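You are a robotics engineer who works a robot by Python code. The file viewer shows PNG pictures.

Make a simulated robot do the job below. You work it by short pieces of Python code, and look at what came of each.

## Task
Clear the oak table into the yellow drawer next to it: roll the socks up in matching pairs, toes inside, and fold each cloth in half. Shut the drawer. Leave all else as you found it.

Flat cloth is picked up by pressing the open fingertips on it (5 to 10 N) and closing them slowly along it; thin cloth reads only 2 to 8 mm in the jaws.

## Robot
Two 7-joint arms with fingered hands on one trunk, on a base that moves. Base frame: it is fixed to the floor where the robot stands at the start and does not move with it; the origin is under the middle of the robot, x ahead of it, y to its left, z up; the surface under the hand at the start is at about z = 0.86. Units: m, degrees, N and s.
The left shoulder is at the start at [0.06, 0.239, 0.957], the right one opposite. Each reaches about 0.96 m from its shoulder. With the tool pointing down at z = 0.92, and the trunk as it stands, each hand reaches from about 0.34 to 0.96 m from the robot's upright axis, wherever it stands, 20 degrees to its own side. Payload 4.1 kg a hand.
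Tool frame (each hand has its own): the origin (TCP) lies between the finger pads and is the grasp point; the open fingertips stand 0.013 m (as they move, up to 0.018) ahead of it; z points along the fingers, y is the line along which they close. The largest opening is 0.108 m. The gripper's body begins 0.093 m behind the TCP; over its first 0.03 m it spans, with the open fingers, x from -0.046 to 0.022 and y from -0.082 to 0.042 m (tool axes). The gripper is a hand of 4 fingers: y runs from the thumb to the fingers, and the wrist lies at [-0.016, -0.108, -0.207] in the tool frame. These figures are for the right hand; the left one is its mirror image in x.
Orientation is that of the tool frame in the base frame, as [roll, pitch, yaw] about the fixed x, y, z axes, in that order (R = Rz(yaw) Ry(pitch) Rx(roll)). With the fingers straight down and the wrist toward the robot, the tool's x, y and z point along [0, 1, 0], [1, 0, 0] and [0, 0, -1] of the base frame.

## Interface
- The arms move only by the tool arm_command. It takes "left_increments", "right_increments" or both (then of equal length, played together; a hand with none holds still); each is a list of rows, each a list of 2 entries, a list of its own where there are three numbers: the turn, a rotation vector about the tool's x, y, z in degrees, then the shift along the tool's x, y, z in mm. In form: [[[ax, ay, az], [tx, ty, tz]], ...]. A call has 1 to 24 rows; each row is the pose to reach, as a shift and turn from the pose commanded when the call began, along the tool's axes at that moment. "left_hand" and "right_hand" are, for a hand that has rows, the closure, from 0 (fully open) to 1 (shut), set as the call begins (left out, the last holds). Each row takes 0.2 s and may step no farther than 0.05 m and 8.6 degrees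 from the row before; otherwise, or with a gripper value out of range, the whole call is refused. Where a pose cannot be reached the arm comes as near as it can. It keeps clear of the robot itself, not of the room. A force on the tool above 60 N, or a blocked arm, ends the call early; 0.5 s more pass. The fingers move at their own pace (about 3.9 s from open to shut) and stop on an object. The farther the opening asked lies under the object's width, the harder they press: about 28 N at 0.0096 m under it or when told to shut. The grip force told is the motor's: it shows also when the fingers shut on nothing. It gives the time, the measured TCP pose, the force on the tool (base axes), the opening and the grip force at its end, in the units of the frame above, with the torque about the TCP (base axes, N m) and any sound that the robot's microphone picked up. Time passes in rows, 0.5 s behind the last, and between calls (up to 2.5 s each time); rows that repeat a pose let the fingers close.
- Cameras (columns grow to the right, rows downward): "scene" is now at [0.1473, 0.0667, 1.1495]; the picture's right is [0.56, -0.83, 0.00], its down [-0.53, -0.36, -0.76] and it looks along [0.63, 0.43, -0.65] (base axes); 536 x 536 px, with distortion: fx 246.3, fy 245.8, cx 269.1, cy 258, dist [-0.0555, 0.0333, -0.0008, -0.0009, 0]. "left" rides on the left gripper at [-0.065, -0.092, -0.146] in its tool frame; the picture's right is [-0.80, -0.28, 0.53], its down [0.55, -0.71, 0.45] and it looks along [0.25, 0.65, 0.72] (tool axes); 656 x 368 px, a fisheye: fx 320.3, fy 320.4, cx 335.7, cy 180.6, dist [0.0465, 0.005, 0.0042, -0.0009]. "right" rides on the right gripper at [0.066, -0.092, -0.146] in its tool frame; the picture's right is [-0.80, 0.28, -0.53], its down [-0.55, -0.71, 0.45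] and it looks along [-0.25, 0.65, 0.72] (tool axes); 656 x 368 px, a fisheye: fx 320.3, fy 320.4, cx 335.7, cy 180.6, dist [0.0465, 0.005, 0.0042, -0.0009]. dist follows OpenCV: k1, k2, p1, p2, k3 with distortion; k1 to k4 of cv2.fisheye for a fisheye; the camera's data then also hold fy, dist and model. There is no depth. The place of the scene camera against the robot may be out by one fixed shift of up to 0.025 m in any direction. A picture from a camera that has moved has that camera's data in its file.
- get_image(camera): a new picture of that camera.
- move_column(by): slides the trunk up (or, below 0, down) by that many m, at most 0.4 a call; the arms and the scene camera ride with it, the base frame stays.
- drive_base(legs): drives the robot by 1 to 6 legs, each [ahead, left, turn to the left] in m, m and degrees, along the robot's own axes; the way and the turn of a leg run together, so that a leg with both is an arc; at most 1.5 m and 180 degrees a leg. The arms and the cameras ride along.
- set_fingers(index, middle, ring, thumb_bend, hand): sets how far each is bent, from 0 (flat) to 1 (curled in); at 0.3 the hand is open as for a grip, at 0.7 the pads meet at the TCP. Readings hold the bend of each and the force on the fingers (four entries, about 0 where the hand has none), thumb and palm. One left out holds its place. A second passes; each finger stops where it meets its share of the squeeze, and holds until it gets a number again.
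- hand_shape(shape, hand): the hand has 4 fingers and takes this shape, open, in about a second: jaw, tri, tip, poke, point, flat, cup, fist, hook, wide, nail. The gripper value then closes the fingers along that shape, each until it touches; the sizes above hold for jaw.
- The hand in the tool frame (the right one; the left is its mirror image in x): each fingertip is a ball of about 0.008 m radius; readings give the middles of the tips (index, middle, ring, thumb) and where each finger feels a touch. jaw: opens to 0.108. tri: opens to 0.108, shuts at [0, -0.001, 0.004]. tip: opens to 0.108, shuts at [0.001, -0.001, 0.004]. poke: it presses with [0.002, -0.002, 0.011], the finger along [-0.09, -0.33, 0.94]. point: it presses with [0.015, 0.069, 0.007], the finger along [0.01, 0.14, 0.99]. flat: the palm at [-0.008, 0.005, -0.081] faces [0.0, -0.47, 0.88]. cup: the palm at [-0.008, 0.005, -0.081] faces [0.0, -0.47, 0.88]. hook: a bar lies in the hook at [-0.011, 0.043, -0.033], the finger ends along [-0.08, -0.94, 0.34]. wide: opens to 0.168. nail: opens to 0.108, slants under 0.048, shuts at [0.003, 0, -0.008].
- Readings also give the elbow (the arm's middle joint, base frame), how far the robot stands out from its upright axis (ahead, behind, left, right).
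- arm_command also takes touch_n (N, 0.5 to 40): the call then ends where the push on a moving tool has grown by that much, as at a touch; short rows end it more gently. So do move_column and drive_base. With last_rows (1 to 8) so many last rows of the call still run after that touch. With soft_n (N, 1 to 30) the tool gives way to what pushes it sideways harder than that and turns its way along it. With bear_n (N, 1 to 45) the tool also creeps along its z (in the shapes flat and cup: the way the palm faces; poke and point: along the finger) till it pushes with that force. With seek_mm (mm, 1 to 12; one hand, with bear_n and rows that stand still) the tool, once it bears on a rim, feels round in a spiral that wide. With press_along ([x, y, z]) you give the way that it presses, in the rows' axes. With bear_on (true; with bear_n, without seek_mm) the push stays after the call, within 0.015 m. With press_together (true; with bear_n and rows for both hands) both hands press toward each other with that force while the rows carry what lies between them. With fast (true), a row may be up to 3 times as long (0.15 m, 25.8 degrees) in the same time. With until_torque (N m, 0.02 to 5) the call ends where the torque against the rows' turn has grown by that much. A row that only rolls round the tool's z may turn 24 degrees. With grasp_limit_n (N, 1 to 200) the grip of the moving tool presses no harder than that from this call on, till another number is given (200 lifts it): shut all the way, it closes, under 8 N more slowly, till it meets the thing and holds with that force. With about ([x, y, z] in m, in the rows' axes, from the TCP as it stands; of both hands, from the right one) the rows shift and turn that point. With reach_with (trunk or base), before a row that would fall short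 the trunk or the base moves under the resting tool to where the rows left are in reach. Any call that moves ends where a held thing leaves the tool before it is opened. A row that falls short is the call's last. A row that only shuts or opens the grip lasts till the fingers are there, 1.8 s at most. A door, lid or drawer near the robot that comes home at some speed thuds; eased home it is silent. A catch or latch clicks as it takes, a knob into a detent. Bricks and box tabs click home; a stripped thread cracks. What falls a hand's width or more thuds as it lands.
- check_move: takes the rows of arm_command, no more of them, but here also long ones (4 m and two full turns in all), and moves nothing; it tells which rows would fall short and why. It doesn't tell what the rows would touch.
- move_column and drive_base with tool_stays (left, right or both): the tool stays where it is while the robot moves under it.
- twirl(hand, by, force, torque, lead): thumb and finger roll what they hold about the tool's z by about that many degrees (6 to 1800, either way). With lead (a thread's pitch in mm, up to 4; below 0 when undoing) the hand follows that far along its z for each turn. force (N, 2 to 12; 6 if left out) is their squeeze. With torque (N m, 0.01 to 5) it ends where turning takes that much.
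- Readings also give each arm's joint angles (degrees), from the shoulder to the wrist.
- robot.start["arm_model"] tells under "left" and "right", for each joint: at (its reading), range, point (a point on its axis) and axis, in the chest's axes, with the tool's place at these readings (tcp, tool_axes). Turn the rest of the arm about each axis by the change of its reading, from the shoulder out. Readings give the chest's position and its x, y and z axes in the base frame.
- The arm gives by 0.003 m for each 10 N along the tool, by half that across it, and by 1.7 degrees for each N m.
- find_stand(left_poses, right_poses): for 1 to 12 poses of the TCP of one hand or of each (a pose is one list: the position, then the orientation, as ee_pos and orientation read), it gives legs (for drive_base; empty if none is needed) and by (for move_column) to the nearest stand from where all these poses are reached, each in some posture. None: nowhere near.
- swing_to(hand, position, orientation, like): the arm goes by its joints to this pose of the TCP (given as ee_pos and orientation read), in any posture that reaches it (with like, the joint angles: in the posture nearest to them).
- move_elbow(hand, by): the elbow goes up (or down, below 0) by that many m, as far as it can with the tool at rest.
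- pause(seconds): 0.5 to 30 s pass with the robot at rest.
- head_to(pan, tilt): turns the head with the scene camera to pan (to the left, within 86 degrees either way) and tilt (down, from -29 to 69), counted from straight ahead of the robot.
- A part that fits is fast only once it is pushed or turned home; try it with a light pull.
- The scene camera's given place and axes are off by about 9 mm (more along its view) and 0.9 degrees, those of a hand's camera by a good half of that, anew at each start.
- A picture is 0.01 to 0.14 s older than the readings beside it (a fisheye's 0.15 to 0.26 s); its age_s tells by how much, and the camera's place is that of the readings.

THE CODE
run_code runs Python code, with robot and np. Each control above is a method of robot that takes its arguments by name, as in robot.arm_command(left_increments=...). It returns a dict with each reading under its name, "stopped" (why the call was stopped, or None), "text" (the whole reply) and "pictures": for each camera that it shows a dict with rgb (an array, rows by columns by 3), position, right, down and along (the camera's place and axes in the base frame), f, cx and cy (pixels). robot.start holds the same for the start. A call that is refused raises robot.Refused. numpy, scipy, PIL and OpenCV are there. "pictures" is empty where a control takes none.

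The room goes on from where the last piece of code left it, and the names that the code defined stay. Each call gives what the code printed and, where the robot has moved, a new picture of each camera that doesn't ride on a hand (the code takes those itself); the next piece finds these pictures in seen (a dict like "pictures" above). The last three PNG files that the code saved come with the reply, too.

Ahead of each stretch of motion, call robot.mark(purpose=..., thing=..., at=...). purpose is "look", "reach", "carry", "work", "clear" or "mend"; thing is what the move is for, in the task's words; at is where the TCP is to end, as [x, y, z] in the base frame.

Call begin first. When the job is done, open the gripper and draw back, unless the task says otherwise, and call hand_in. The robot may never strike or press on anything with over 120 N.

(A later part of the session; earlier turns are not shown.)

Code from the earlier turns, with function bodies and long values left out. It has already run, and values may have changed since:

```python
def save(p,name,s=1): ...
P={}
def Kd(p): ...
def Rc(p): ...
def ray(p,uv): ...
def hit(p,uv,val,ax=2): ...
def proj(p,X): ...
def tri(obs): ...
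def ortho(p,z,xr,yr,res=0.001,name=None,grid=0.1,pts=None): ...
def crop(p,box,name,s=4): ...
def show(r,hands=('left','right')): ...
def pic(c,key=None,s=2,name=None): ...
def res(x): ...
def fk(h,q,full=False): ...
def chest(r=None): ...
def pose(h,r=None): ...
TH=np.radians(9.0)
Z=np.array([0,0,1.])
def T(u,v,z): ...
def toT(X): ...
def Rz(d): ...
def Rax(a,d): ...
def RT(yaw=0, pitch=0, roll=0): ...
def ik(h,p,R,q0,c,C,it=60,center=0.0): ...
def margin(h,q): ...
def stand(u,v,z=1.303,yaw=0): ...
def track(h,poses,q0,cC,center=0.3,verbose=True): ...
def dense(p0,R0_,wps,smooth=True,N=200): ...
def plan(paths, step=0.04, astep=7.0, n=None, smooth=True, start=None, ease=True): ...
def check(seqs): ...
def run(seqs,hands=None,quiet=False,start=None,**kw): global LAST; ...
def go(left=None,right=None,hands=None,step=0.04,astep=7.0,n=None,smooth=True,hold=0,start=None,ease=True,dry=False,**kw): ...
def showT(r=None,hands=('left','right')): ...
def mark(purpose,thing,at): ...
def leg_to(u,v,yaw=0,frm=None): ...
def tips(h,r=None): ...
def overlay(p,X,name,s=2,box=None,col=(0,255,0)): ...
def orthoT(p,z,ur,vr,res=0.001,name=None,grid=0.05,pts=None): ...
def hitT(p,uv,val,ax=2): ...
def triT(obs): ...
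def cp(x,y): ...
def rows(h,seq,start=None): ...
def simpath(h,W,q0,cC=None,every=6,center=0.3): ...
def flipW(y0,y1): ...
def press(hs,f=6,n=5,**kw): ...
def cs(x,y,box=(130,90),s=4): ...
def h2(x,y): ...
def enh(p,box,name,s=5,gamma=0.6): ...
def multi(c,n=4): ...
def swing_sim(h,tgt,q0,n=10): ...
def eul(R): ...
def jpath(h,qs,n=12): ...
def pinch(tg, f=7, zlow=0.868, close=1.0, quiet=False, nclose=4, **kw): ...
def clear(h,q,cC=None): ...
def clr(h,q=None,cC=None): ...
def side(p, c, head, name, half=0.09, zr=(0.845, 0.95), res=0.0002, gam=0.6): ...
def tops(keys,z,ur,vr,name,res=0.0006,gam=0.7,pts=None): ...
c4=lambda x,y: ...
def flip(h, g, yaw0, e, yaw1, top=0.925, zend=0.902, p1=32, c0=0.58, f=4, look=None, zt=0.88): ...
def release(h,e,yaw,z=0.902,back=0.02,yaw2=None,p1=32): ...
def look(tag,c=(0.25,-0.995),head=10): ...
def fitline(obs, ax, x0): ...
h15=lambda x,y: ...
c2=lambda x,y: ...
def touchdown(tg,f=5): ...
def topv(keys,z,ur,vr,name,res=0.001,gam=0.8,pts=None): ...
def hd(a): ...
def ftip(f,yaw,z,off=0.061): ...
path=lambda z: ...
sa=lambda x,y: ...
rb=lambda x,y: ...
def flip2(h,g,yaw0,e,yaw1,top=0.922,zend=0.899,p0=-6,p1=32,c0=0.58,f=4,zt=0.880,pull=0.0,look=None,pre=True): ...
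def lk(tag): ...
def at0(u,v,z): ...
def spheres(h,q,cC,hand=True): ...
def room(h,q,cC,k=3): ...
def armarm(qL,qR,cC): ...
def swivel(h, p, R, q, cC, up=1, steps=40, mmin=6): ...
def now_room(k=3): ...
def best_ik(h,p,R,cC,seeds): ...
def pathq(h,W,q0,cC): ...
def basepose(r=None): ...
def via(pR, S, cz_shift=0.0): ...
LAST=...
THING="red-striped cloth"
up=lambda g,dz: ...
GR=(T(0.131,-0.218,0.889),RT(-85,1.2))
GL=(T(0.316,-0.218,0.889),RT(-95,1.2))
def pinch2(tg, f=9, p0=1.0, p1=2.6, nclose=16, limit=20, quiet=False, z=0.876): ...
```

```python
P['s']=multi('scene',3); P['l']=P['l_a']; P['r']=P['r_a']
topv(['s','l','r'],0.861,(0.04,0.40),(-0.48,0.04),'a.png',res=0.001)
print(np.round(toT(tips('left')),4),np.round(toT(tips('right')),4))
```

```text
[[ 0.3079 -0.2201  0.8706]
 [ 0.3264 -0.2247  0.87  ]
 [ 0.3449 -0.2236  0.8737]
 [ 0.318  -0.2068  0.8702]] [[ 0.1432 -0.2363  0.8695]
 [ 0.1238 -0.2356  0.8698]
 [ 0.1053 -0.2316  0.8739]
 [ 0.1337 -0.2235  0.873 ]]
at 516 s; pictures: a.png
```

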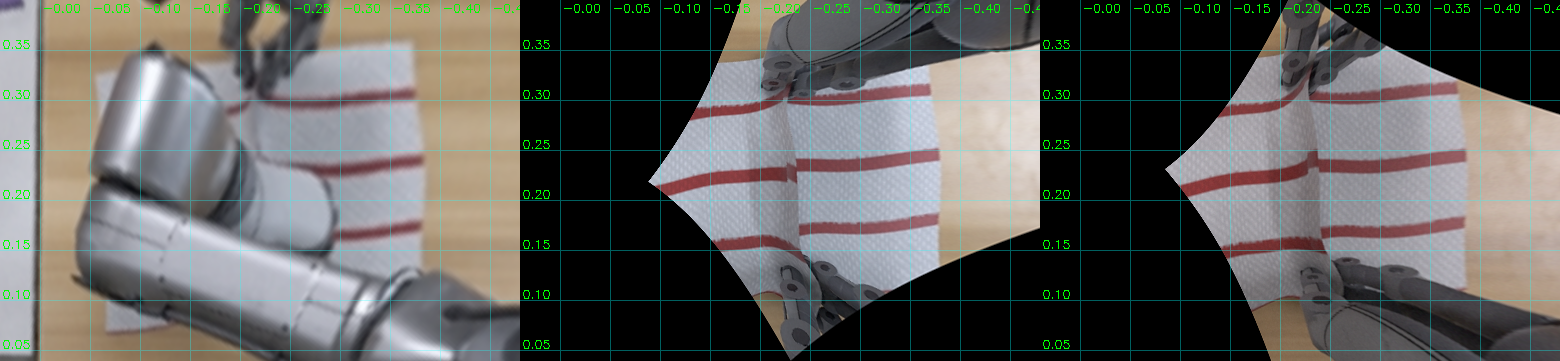

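```python
def pair(c,z,yaw,pitch,sep,toe=4,roll=0):
    # two hands side by side, centre c=(u,v); yaw = heading of the fingers
    l=hd(yaw+90); c=np.array(c)
    return {'left':(T(*(c+l*sep/2),z),RT(yaw-toe,pitch,roll)),'right':(T(*(c-l*sep/2),z),RT(yaw+toe,pitch,-roll))}
def pairs(L): 
    ps=[pair(*a) for a in L]; return {h:[p[h] for p in ps] for h in ('left','right')}
def pairnow():
    a=toT(pose('left')[0]); b=toT(pose('right')[0]); d=a[:2]-b[:2]
    return (a[:2]+b[:2])/2,(a[2]+b[2])/2,np.degrees(np.arctan2(d[1],d[0]))-90,np.linalg.norm(d)
def baseT():
    b,h=basepose(); return toT(b)[:2],h-np.degrees(TH)
def simboth(Ws,cC=None):
    cC=cC or chest(); o={}
    for h in Ws:
        o[h],e,m=pathq(h,[pose(h)]+Ws[h],LAST[h+'_joint angles'],cC); print(h,'e%.3f m%.0f'%(e,m),np.round(o[h][-1]),min(room(h,q,cC,1)[0] for q in o[h]))
    if len(o)==2: print('arm-arm',min(armarm(a,b,cC) for a,b in zip(o['left'],o['right'])))
c,z,yw,sep=pairnow(); print(c,z,yw,sep); b,hb=baseT(); cc=b+0.46*hd(hb)
Ws=pairs([(c,0.93,yw,2,sep),(c+[-0.015,-0.005],1.04,yw+3,-3,sep),((c+cc)/2,1.10,(yw+hb)/2,-13,sep),(cc,1.11,hb,-22,sep)])
s=plan(Ws,step=0.018,astep=4); print(len(s['left'])); t=check(s); simboth(Ws)
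if 'every row' in t:
    mark("work",THING,Ws['right'][-1][0]); run(s); now_room(1)
    lk('a'); P['s']=multi('scene',2); save(P['l_a'],'l.png',2); save(P['r_a'],'r.png',2); save(P['s'],'s.png',2)
```

```text
[ 0.2244 -0.224 ] 0.8738 -88.39558498934873 0.18475540587490255
26
check: every row is in reach
left fingertips at the last pose, as now bent (base frame): [[0.542, -0.197, 1.103], [0.555, -0.183, 1.1], [0.565, -0.168, 1.105], [0.536, -0.182, 1.108]]
right fingertips at the last pose, as now bent (base frame): [[0.466, -0.345, 1.099], [0.456, -0.36, 1.101], [0.445, -0.375, 1.106], [0.452, -0.347, 1.108]]
left e0.000 m6 [ 68.  51. -73. 138.  62. -90.  96.] (0.049, 'thumb', 'oak')
right e0.000 m6 [ 69.  51. -75. 138.  62. -90.  96.] (0.049, 'thumb', 'oak')
arm-arm (0.003, 'cam', 'cam')
t 524.2 stopped: None base uv [-0.3933  0.0082] hd -31.1 chest z 1.3834
  left uvz [ 0.0182 -0.2171  1.1049] [-158.1, 0.2, 54.8] F [-0.1  0.5  0.7] gap 0.0 grip 19.8 ff [0.1, 0.1, 0.0, 0.0, 0.0, 0.0]
     q [94.4, 54.0, -105.5, 139.3, 61.6, -65.8, 107.5] elbow [0.2  0.06 1.48] bend [0.71, 0.71, 0.72, 0.65]
  right uvz [-0.0998 -0.3596  1.1073] [-157.7, 0.4, 62.8] F [0.1 1.  0. ] gap 0.0012 grip 19.9 ff [0.1, 0.0, 0.0, 0.1, 0.0, 0.0]
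     q [80.8, 53.8, -88.7, 138.7, 63.4, -78.9, 101.5] elbow [-0.36 -0.6   1.41] bend [0.67, 0.7, 0.71, 0.71]
  extra: ["left joints allow a turn about the tool's z of: [60.0, -50.0]", "right joints allow a turn about the tool's z of: [60.0, -250.0]", 'stops so far: 1, the hardest at 91 N']
left [(0.262, 'fing', 'oak')]
right [(0.266, 'fing', 'oak')]
arm-arm (0.005, 'cam', 'cam')
at 526 s; pictures: scene, l.png, r.png, s.png
```

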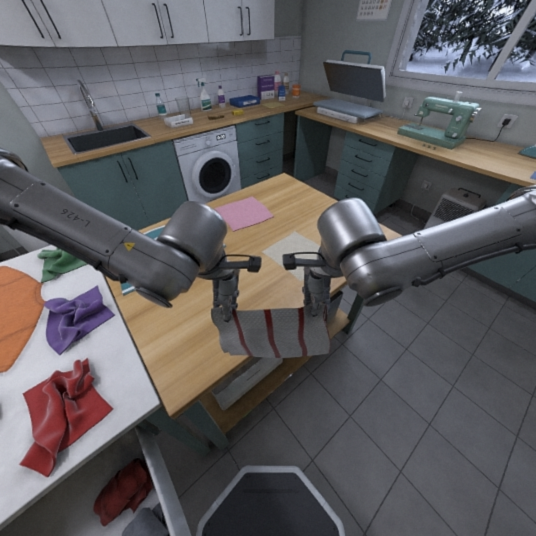

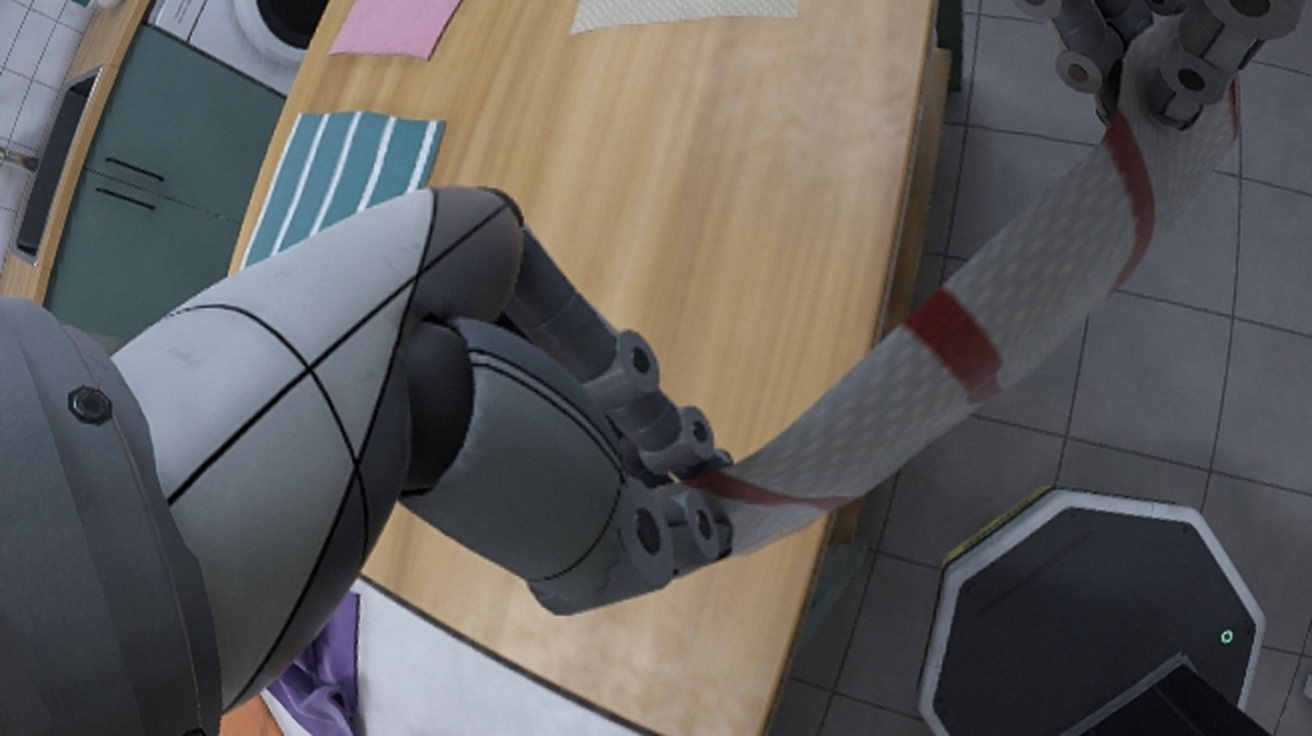

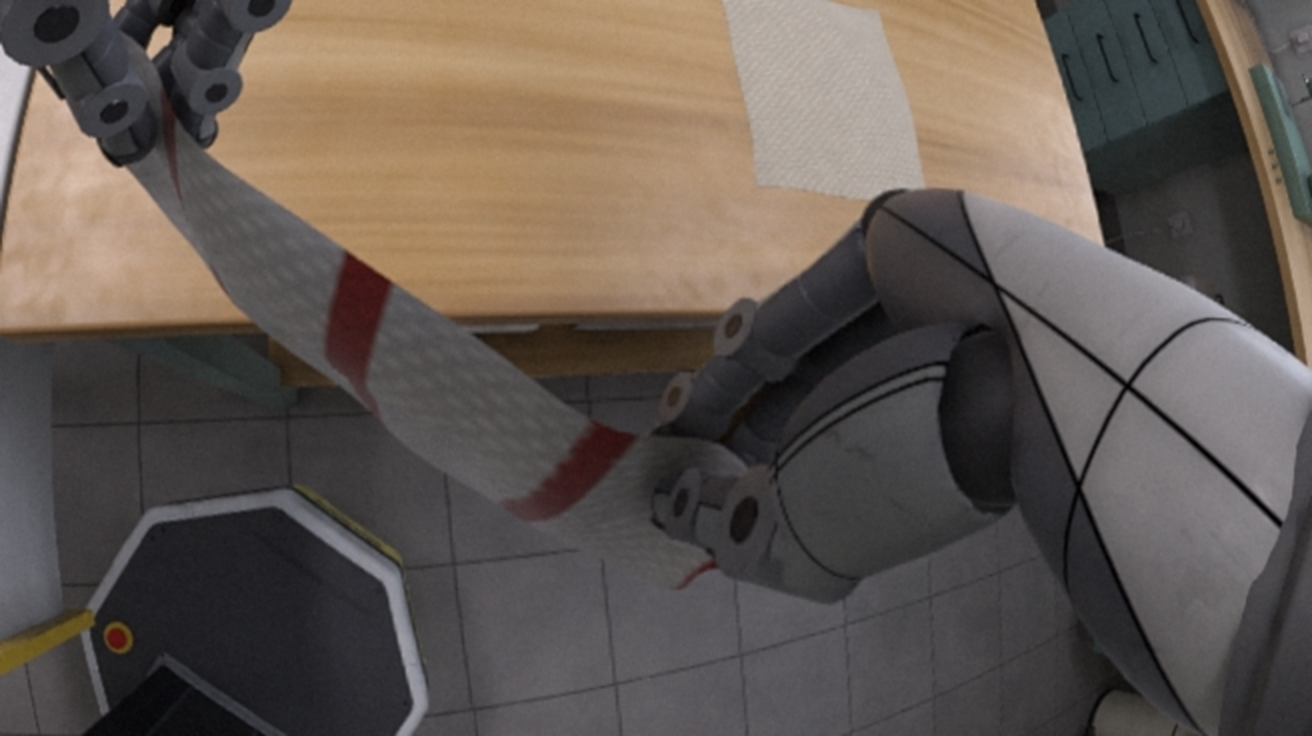

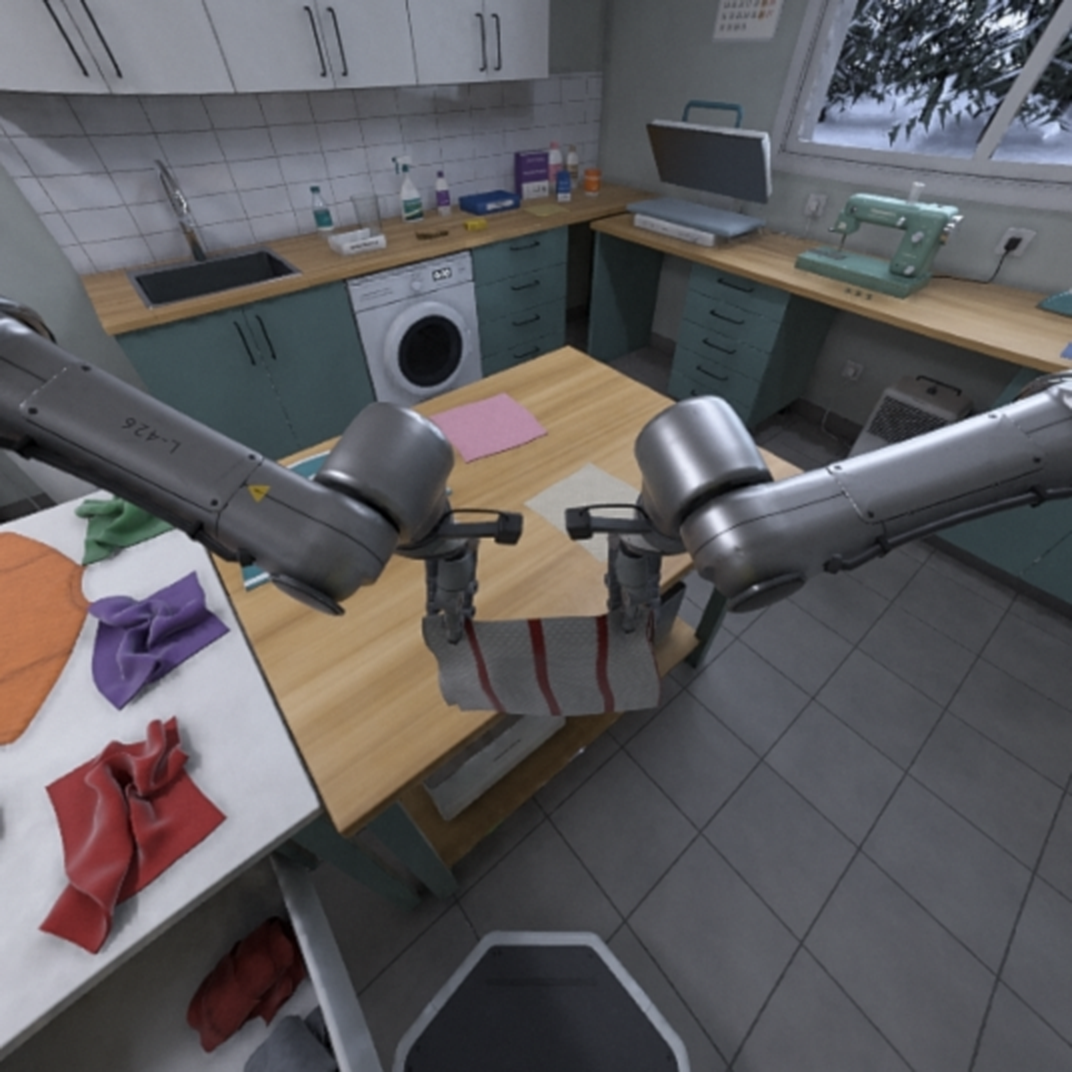

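```python
SD=(-0.53,0.39,0)
mark("carry",THING,T(-0.01,0.30,0.635))
leg=leg_to(*SD); print(leg)
LAST=robot.drive_base(legs=[leg]); showT(); now_room(1)
P['s']=multi('scene',1); save(P['s'],'s.png',2)
```

```text
[-0.2647, 0.3182, 40.1]
t 529.2 stopped: None base uv [-0.5298  0.3928] hd 8.1 chest z 1.3834
  left uvz [-0.0664  0.4813  1.1049] [-158.1, 0.2, 94.3] F [ 0.5 -1.5  0.1] gap 0.0 grip 19.7 ff [0.0, 0.1, 0.1, 0.0, 0.0, 0.0]
     q [94.4, 54.0, -105.5, 139.3, 61.6, -65.8, 107.5] elbow [-0.11  0.81  1.48] bend [0.71, 0.71, 0.72, 0.65]
  right uvz [-0.0665  0.2966  1.1074] [-157.7, 0.1, 102.6] F [-1.   1.6 -1.2] gap 0.0012 grip 20.2 ff [0.1, 0.0, 0.1, 0.0, 0.0, 0.0]
     q [80.7, 54.0, -88.6, 138.6, 63.3, -78.5, 100.9] elbow [-0.12 -0.06  1.41] bend [0.67, 0.7, 0.71, 0.71]
  extra: ['stops so far: 1, the hardest at 91 N']
left [(0.268, 'fing', 'white')]
right [(0.27, 'fing', 'white')]
arm-arm (0.006, 'cam', 'cam')
at 530 s; pictures: scene, s.png
```

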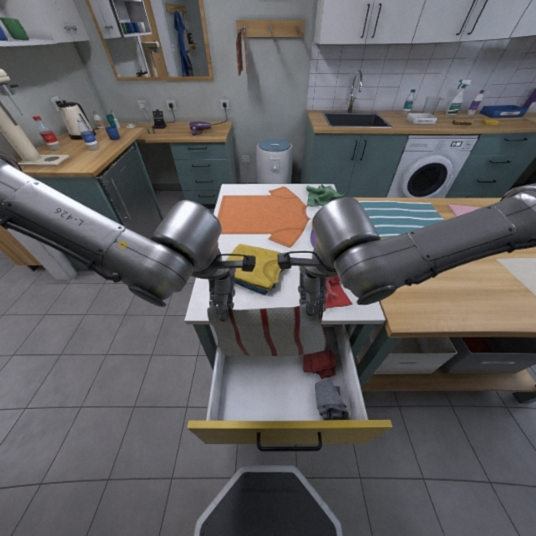

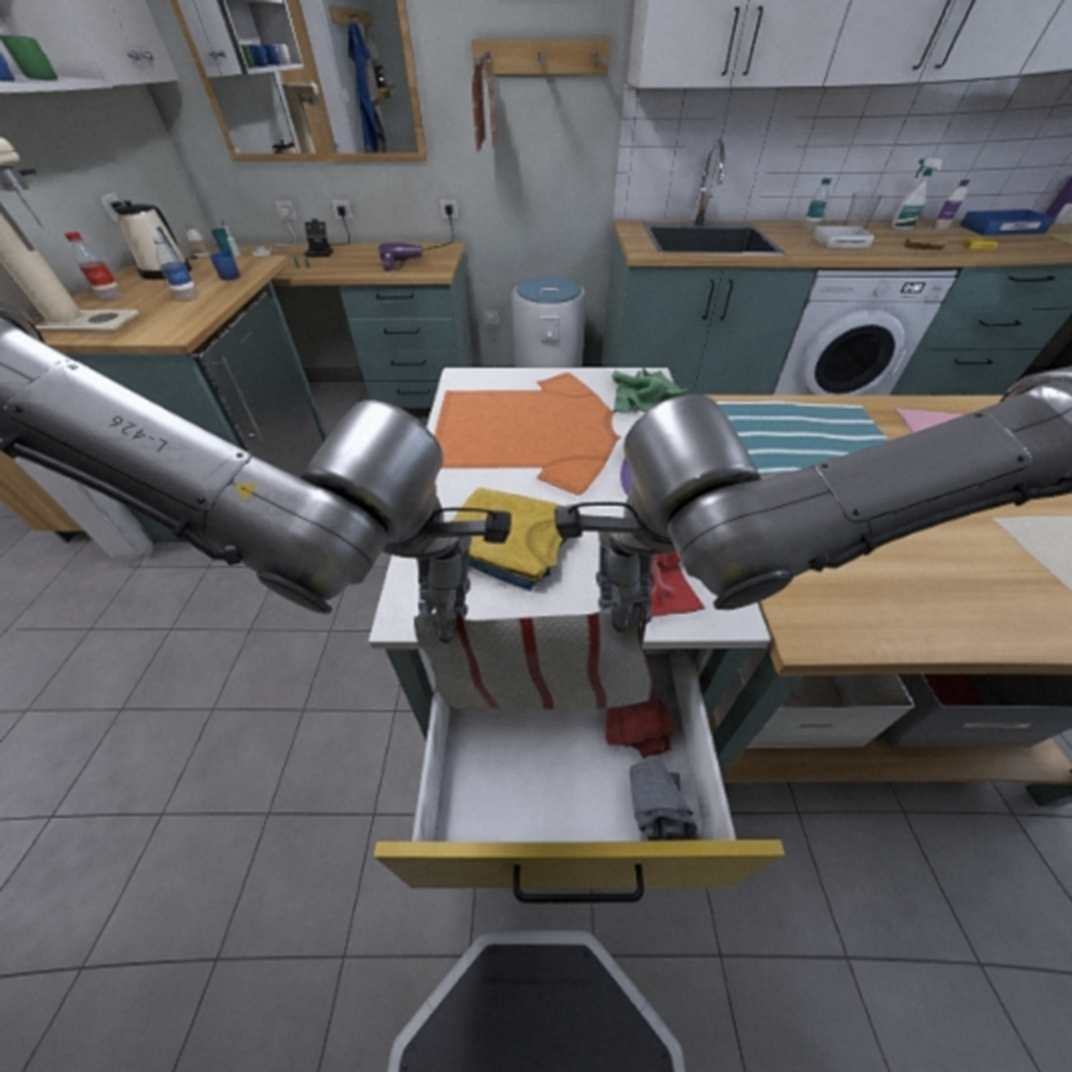

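```python
P['s']=multi('scene',3); P['l']=multi('left',3); P['r']=multi('right',3)
topv(['s','l','r'],0.738,(-0.30,0.12),(0.04,0.64),'a.png',res=0.0012)
topv(['s','l','r'],0.625,(-0.26,0.16),(0.04,0.64),'b.png',res=0.0012)
enh(P['s'],(195,290,345,375),'c.png',8,0.7)
for u in (-0.09,-0.08,-0.07): print(u,np.round(hitT(P['s'],[[224,353],[274,354],[324,350]],u,ax=0),3).tolist())
```

```text
-0.09 [[-0.09, 0.506, 0.937], [-0.09, 0.374, 0.927], [-0.09, 0.244, 0.947]]
-0.08 [[-0.08, 0.51, 0.914], [-0.08, 0.374, 0.904], [-0.08, 0.239, 0.924]]
-0.07 [[-0.07, 0.514, 0.891], [-0.07, 0.373, 0.881], [-0.07, 0.233, 0.901]]
at 531 s; pictures: a.png, b.png, c.png
```

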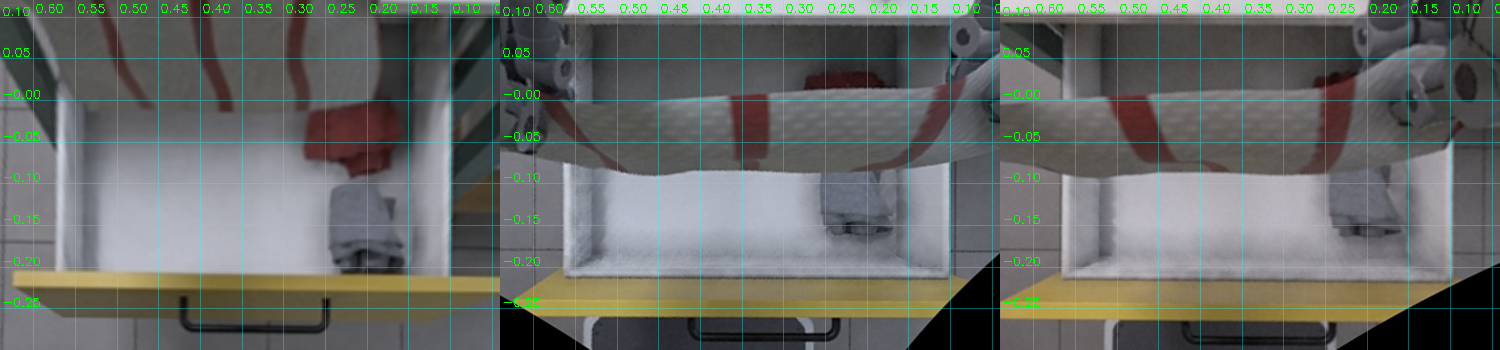

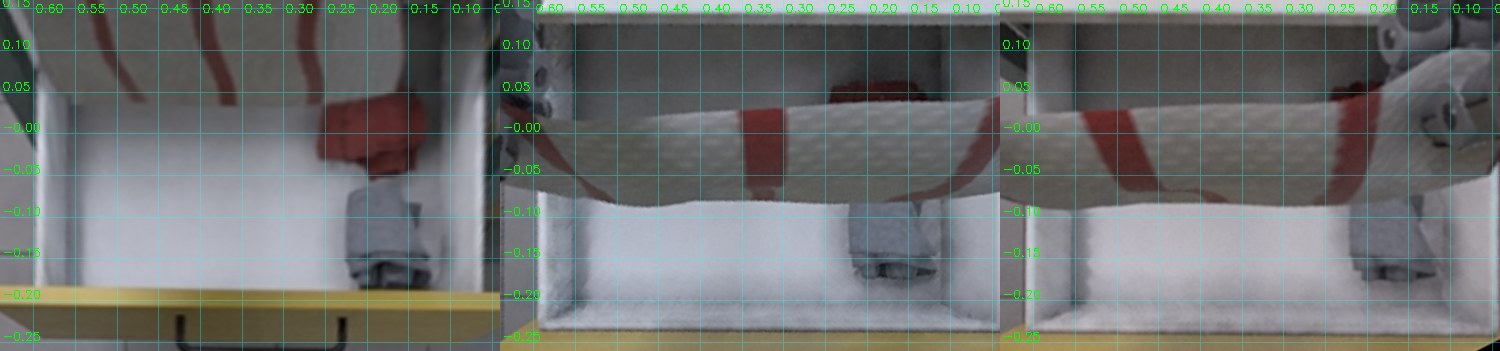

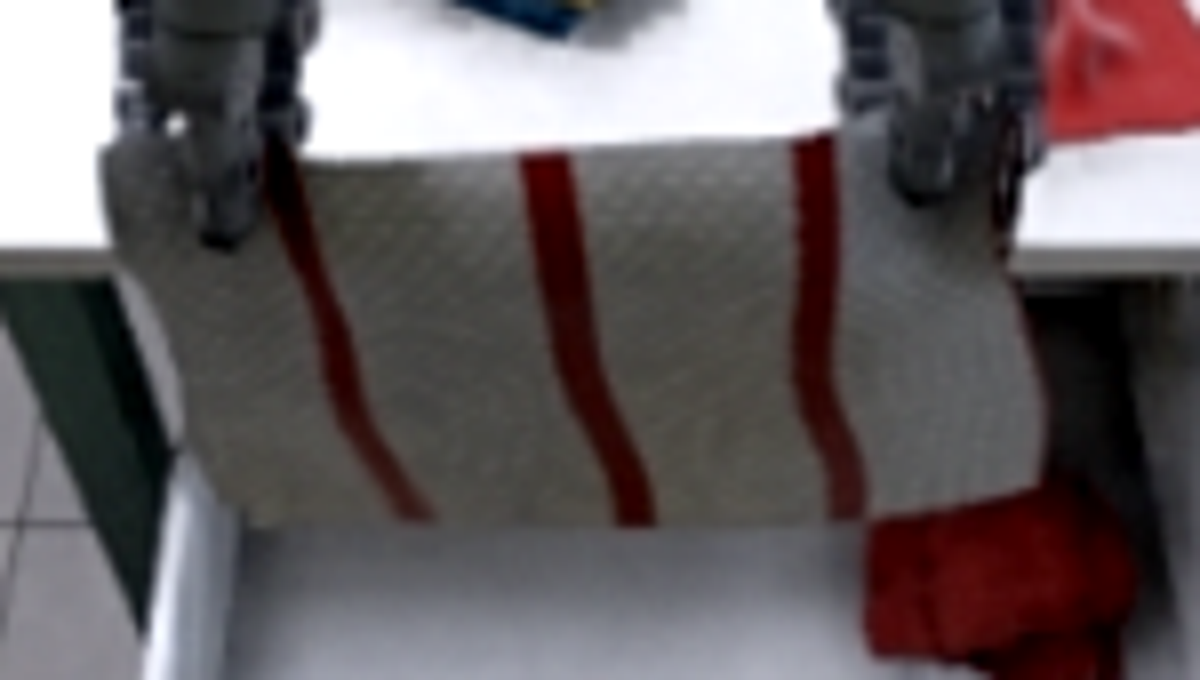

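```python
vc=0.392
Ws=pairs([((-0.095,vc),0.98,0,-22,sep),((-0.15,vc),0.87,0,-20,sep),((-0.163,vc),0.80,0,-18,sep)])
Wl=pairs([((-0.138,vc),0.775,0,-18,sep),((-0.103,vc),0.75,0,-17,sep),((-0.05,vc),0.70,0,-16,sep),((0.005,vc),0.64,0,-14,sep)])
s=plan(Ws,step=0.018,astep=4); print(len(s['left']))
t=check(plan({h:Ws[h]+Wl[h] for h in Ws},step=0.03)); simboth({h:Ws[h]+Wl[h] for h in Ws})
if 'every row' in t:
    run(s); now_room(2)
    lk('a'); P['s']=multi('scene',2); save(P['l_a'],'l.png',2); save(P['r_a'],'r.png',2); enh(P['s'],(180,320,400,460),'c.png',5,0.7)
```

```text
19
check: every row is in reach
left fingertips at the last pose, as now bent (base frame): [[0.426, 0.491, 0.637], [0.428, 0.51, 0.635], [0.424, 0.528, 0.64], [0.411, 0.499, 0.641]]
right fingertips at the last pose, as now bent (base frame): [[0.462, 0.329, 0.633], [0.464, 0.31, 0.634], [0.464, 0.292, 0.639], [0.452, 0.319, 0.64]]
left e0.000 m5 [ 24.  14. -66.  57.   8. -45.  65.] (0.025, 'knuck', 'wallL')
right e0.000 m6 [ 25.  13. -67.  56.   9. -44.  65.] (0.026, 'palm', 'white')
arm-arm (0.005, 'cam', 'cam')
t 535.2 stopped: None base uv [-0.5297  0.3927] hd 8.1 chest z 1.3842
  left uvz [-0.1635  0.4839  0.8001] [-161.8, -0.3, 94.7] F [ 0.9 -1.6  1.2] gap 0.0 grip 19.2 ff [0.1, 0.0, 0.0, 0.1, 0.0, 0.1]
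     q [56.0, 35.8, -121.0, 116.6, 13.3, -67.9, 123.4] elbow [-0.14  0.78  1.21] bend [0.71, 0.71, 0.72, 0.65]
  right uvz [-0.1634  0.2997  0.8002] [-161.8, 0.0, 102.9] F [-0.7  0.8 -0.3] gap 0.0012 grip 19.9 ff [0.0, 0.1, 0.1, 0.1, 0.0, 0.1]
     q [46.5, 37.8, -109.5, 116.1, 12.6, -71.4, 111.0] elbow [-0.19 -0.03  1.17] bend [0.67, 0.7, 0.71, 0.71]
  extra: ["left joints allow a turn about the tool's z of: [360.0, -60.0]", "right joints allow a turn about the tool's z of: [50.0, -360.0]", 'stops so far: 1, the hardest at 91 N']
left [(0.033, 'thumb', 'panel'), (0.088, 'fing', 'wallL')]
right [(0.033, 'thumb', 'panel'), (0.089, 'palm', 'panel')]
arm-arm (0.006, 'cam', 'cam')
at 536 s; pictures: scene, l.png, r.png, c.png
```

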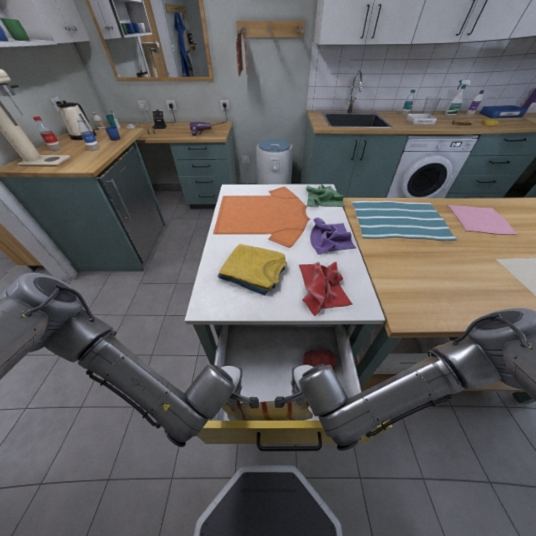

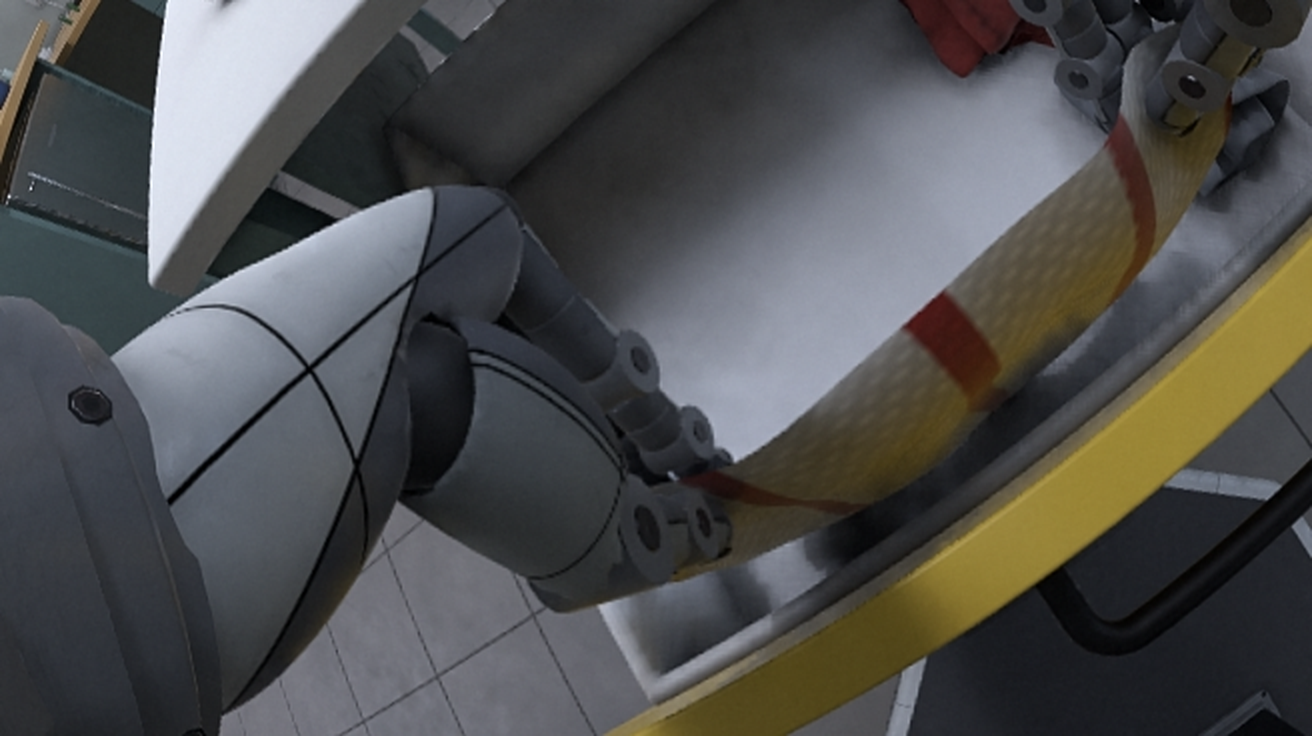

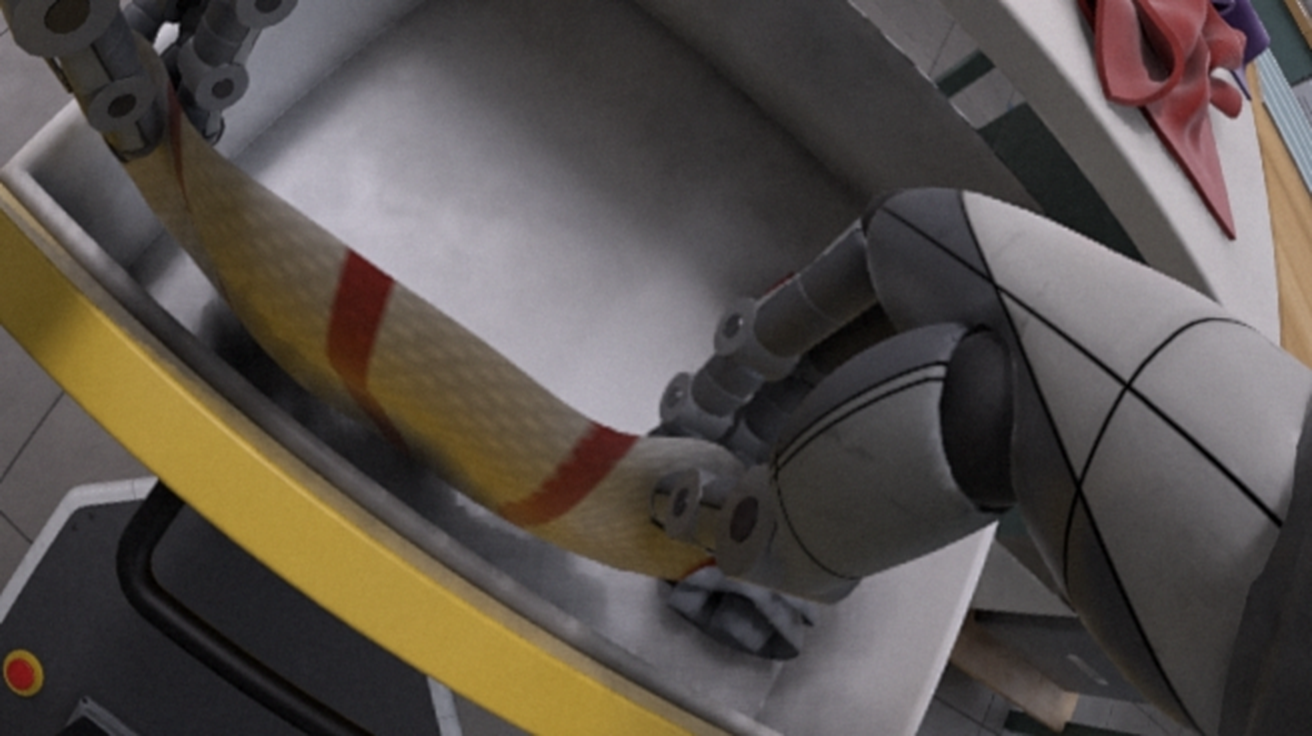

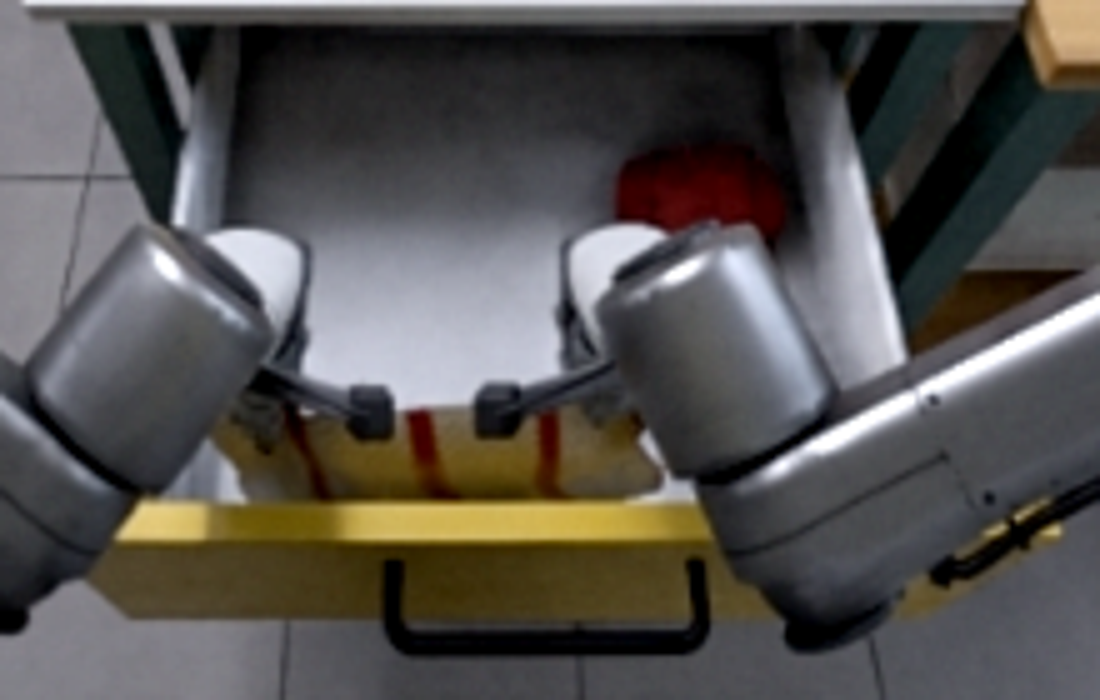

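```python
Wl=pairs([((-0.148,vc),0.783,0,-18,sep),((-0.118,vc),0.768,0,-18,sep),((-0.078,vc),0.738,0,-17,sep),((-0.035,vc),0.695,0,-15,sep)])
s=plan(Wl,step=0.014,astep=4); run(s); now_room(2)
lk('a'); P['s']=multi('scene',3); save(P['l_a'],'l.png',2); save(P['r_a'],'r.png',2); enh(P['s'],(180,320,400,460),'c.png',5,0.7)
```

```text
t 538.5 stopped: None base uv [-0.5297  0.3927] hd 8.1 chest z 1.383
  left uvz [-0.0344  0.4847  0.6959] [-165.0, 0.3, 95.3] F [ 0.1 -0.9 -0.7] gap 0.0 grip 20.5 ff [0.0, 0.0, 0.0, 0.0, 0.0, 0.0]
     q [52.7, 27.2, -118.4, 82.4, 16.9, -45.3, 116.5] elbow [-0.14  0.73  1.17] bend [0.71, 0.71, 0.72, 0.66]
  right uvz [-0.0343  0.2994  0.6956] [-165.2, 0.1, 103.2] F [-0.7  1.4  0.2] gap 0.0004 grip 19.9 ff [0.1, 0.0, 0.0, 0.0, 0.0, 0.1]
     q [46.0, 27.5, -107.2, 81.3, 16.5, -48.7, 103.5] elbow [-0.18  0.03  1.14] bend [0.66, 0.7, 0.71, 0.71]
  extra: ["left joints allow a turn about the tool's z of: [100.0, -50.0]", "right joints allow a turn about the tool's z of: [50.0, -100.0]", 'stops so far: 1, the hardest at 91 N']
left [(0.024, 'palm', 'white'), (0.03, 'fing', 'wallL')]
right [(0.023, 'palm', 'white'), (0.032, 'knuck', 'white')]
arm-arm (0.009, 'cam', 'cam')
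at 539 s; pictures: scene, l.png, r.png, c.png
```

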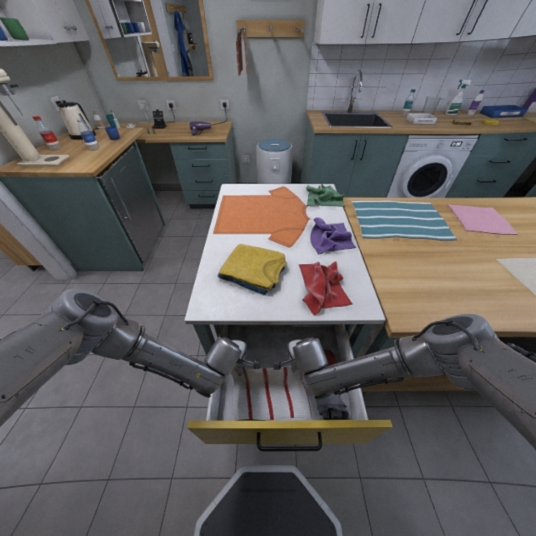

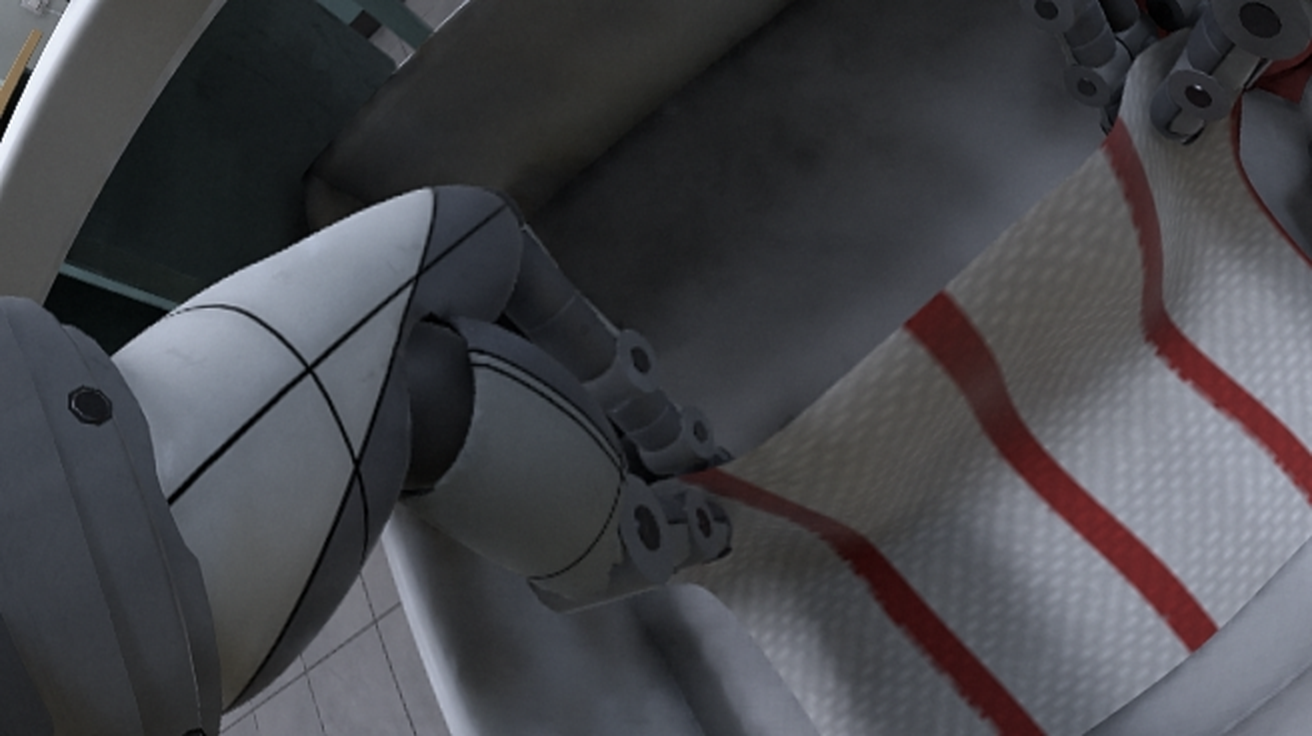

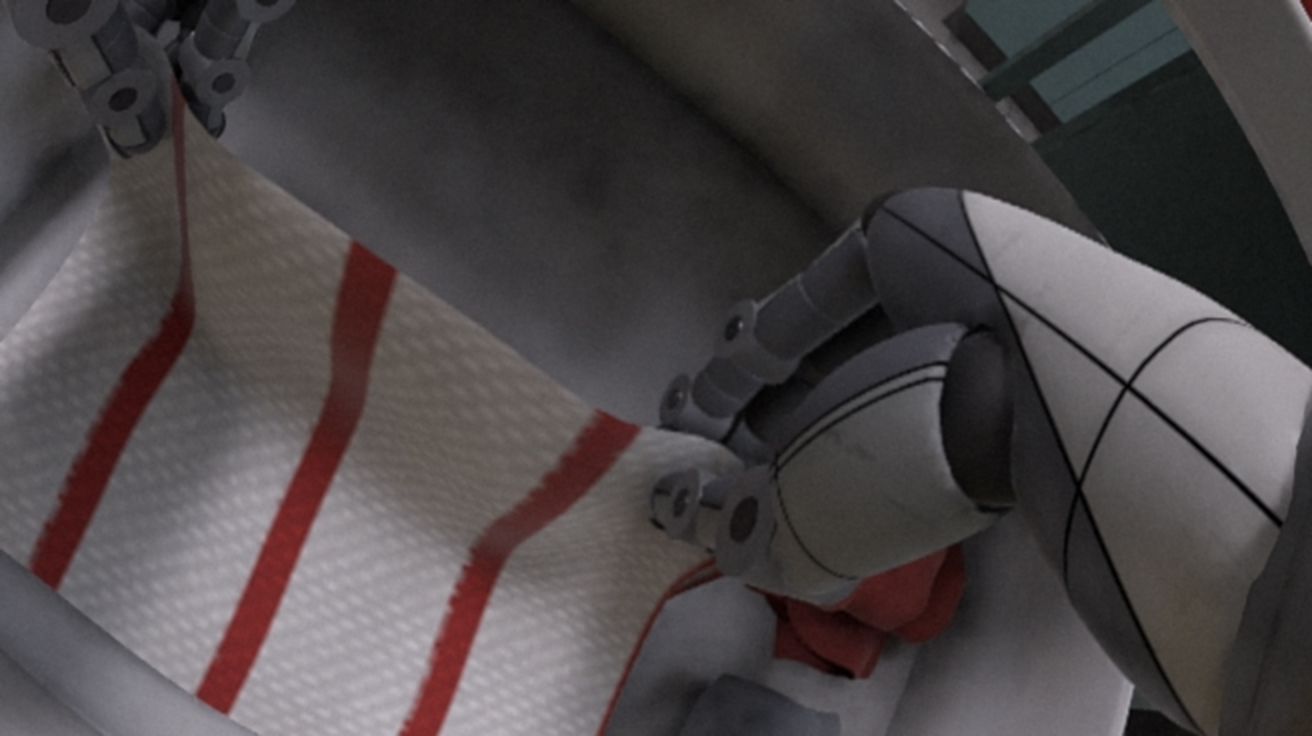

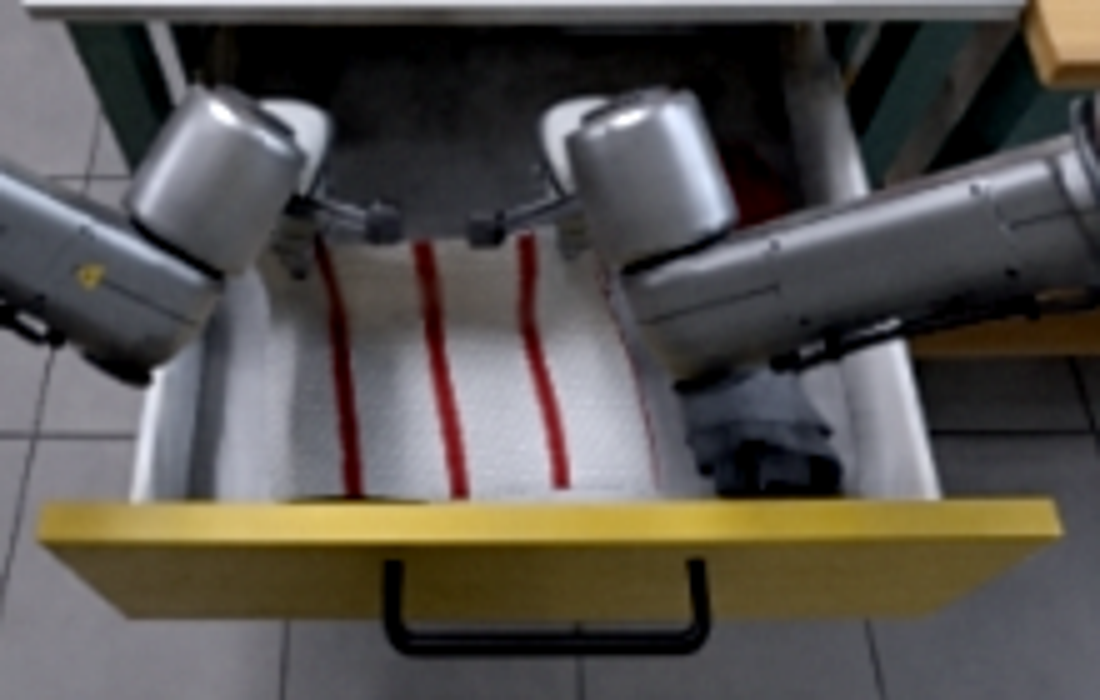

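```python
P['l']=multi('left',4); P['r']=multi('right',4); P['s']=multi('scene',6)
topv(['s','l','r'],0.618,(-0.22,0.02),(0.20,0.57),'a.png',res=0.0007,gam=0.6)
enh(P['s'],(205,360,335,430),'c.png',10,0.7)
print(triT([(P['l'],(1205/2,640/2)),(P['r'],(214/2,705/2))]),triT([(P['s'],(180+352/5,320+497/5)),(P['r'],(45/2,580/2))]))
```

```text
(array([-0.1731,  0.3737,  0.6149]), [0.0016, 0.0016]) (array([-0.1797,  0.4508,  0.6083]), [0.0006, 0.0006])
at 539 s; pictures: a.png, c.png
```

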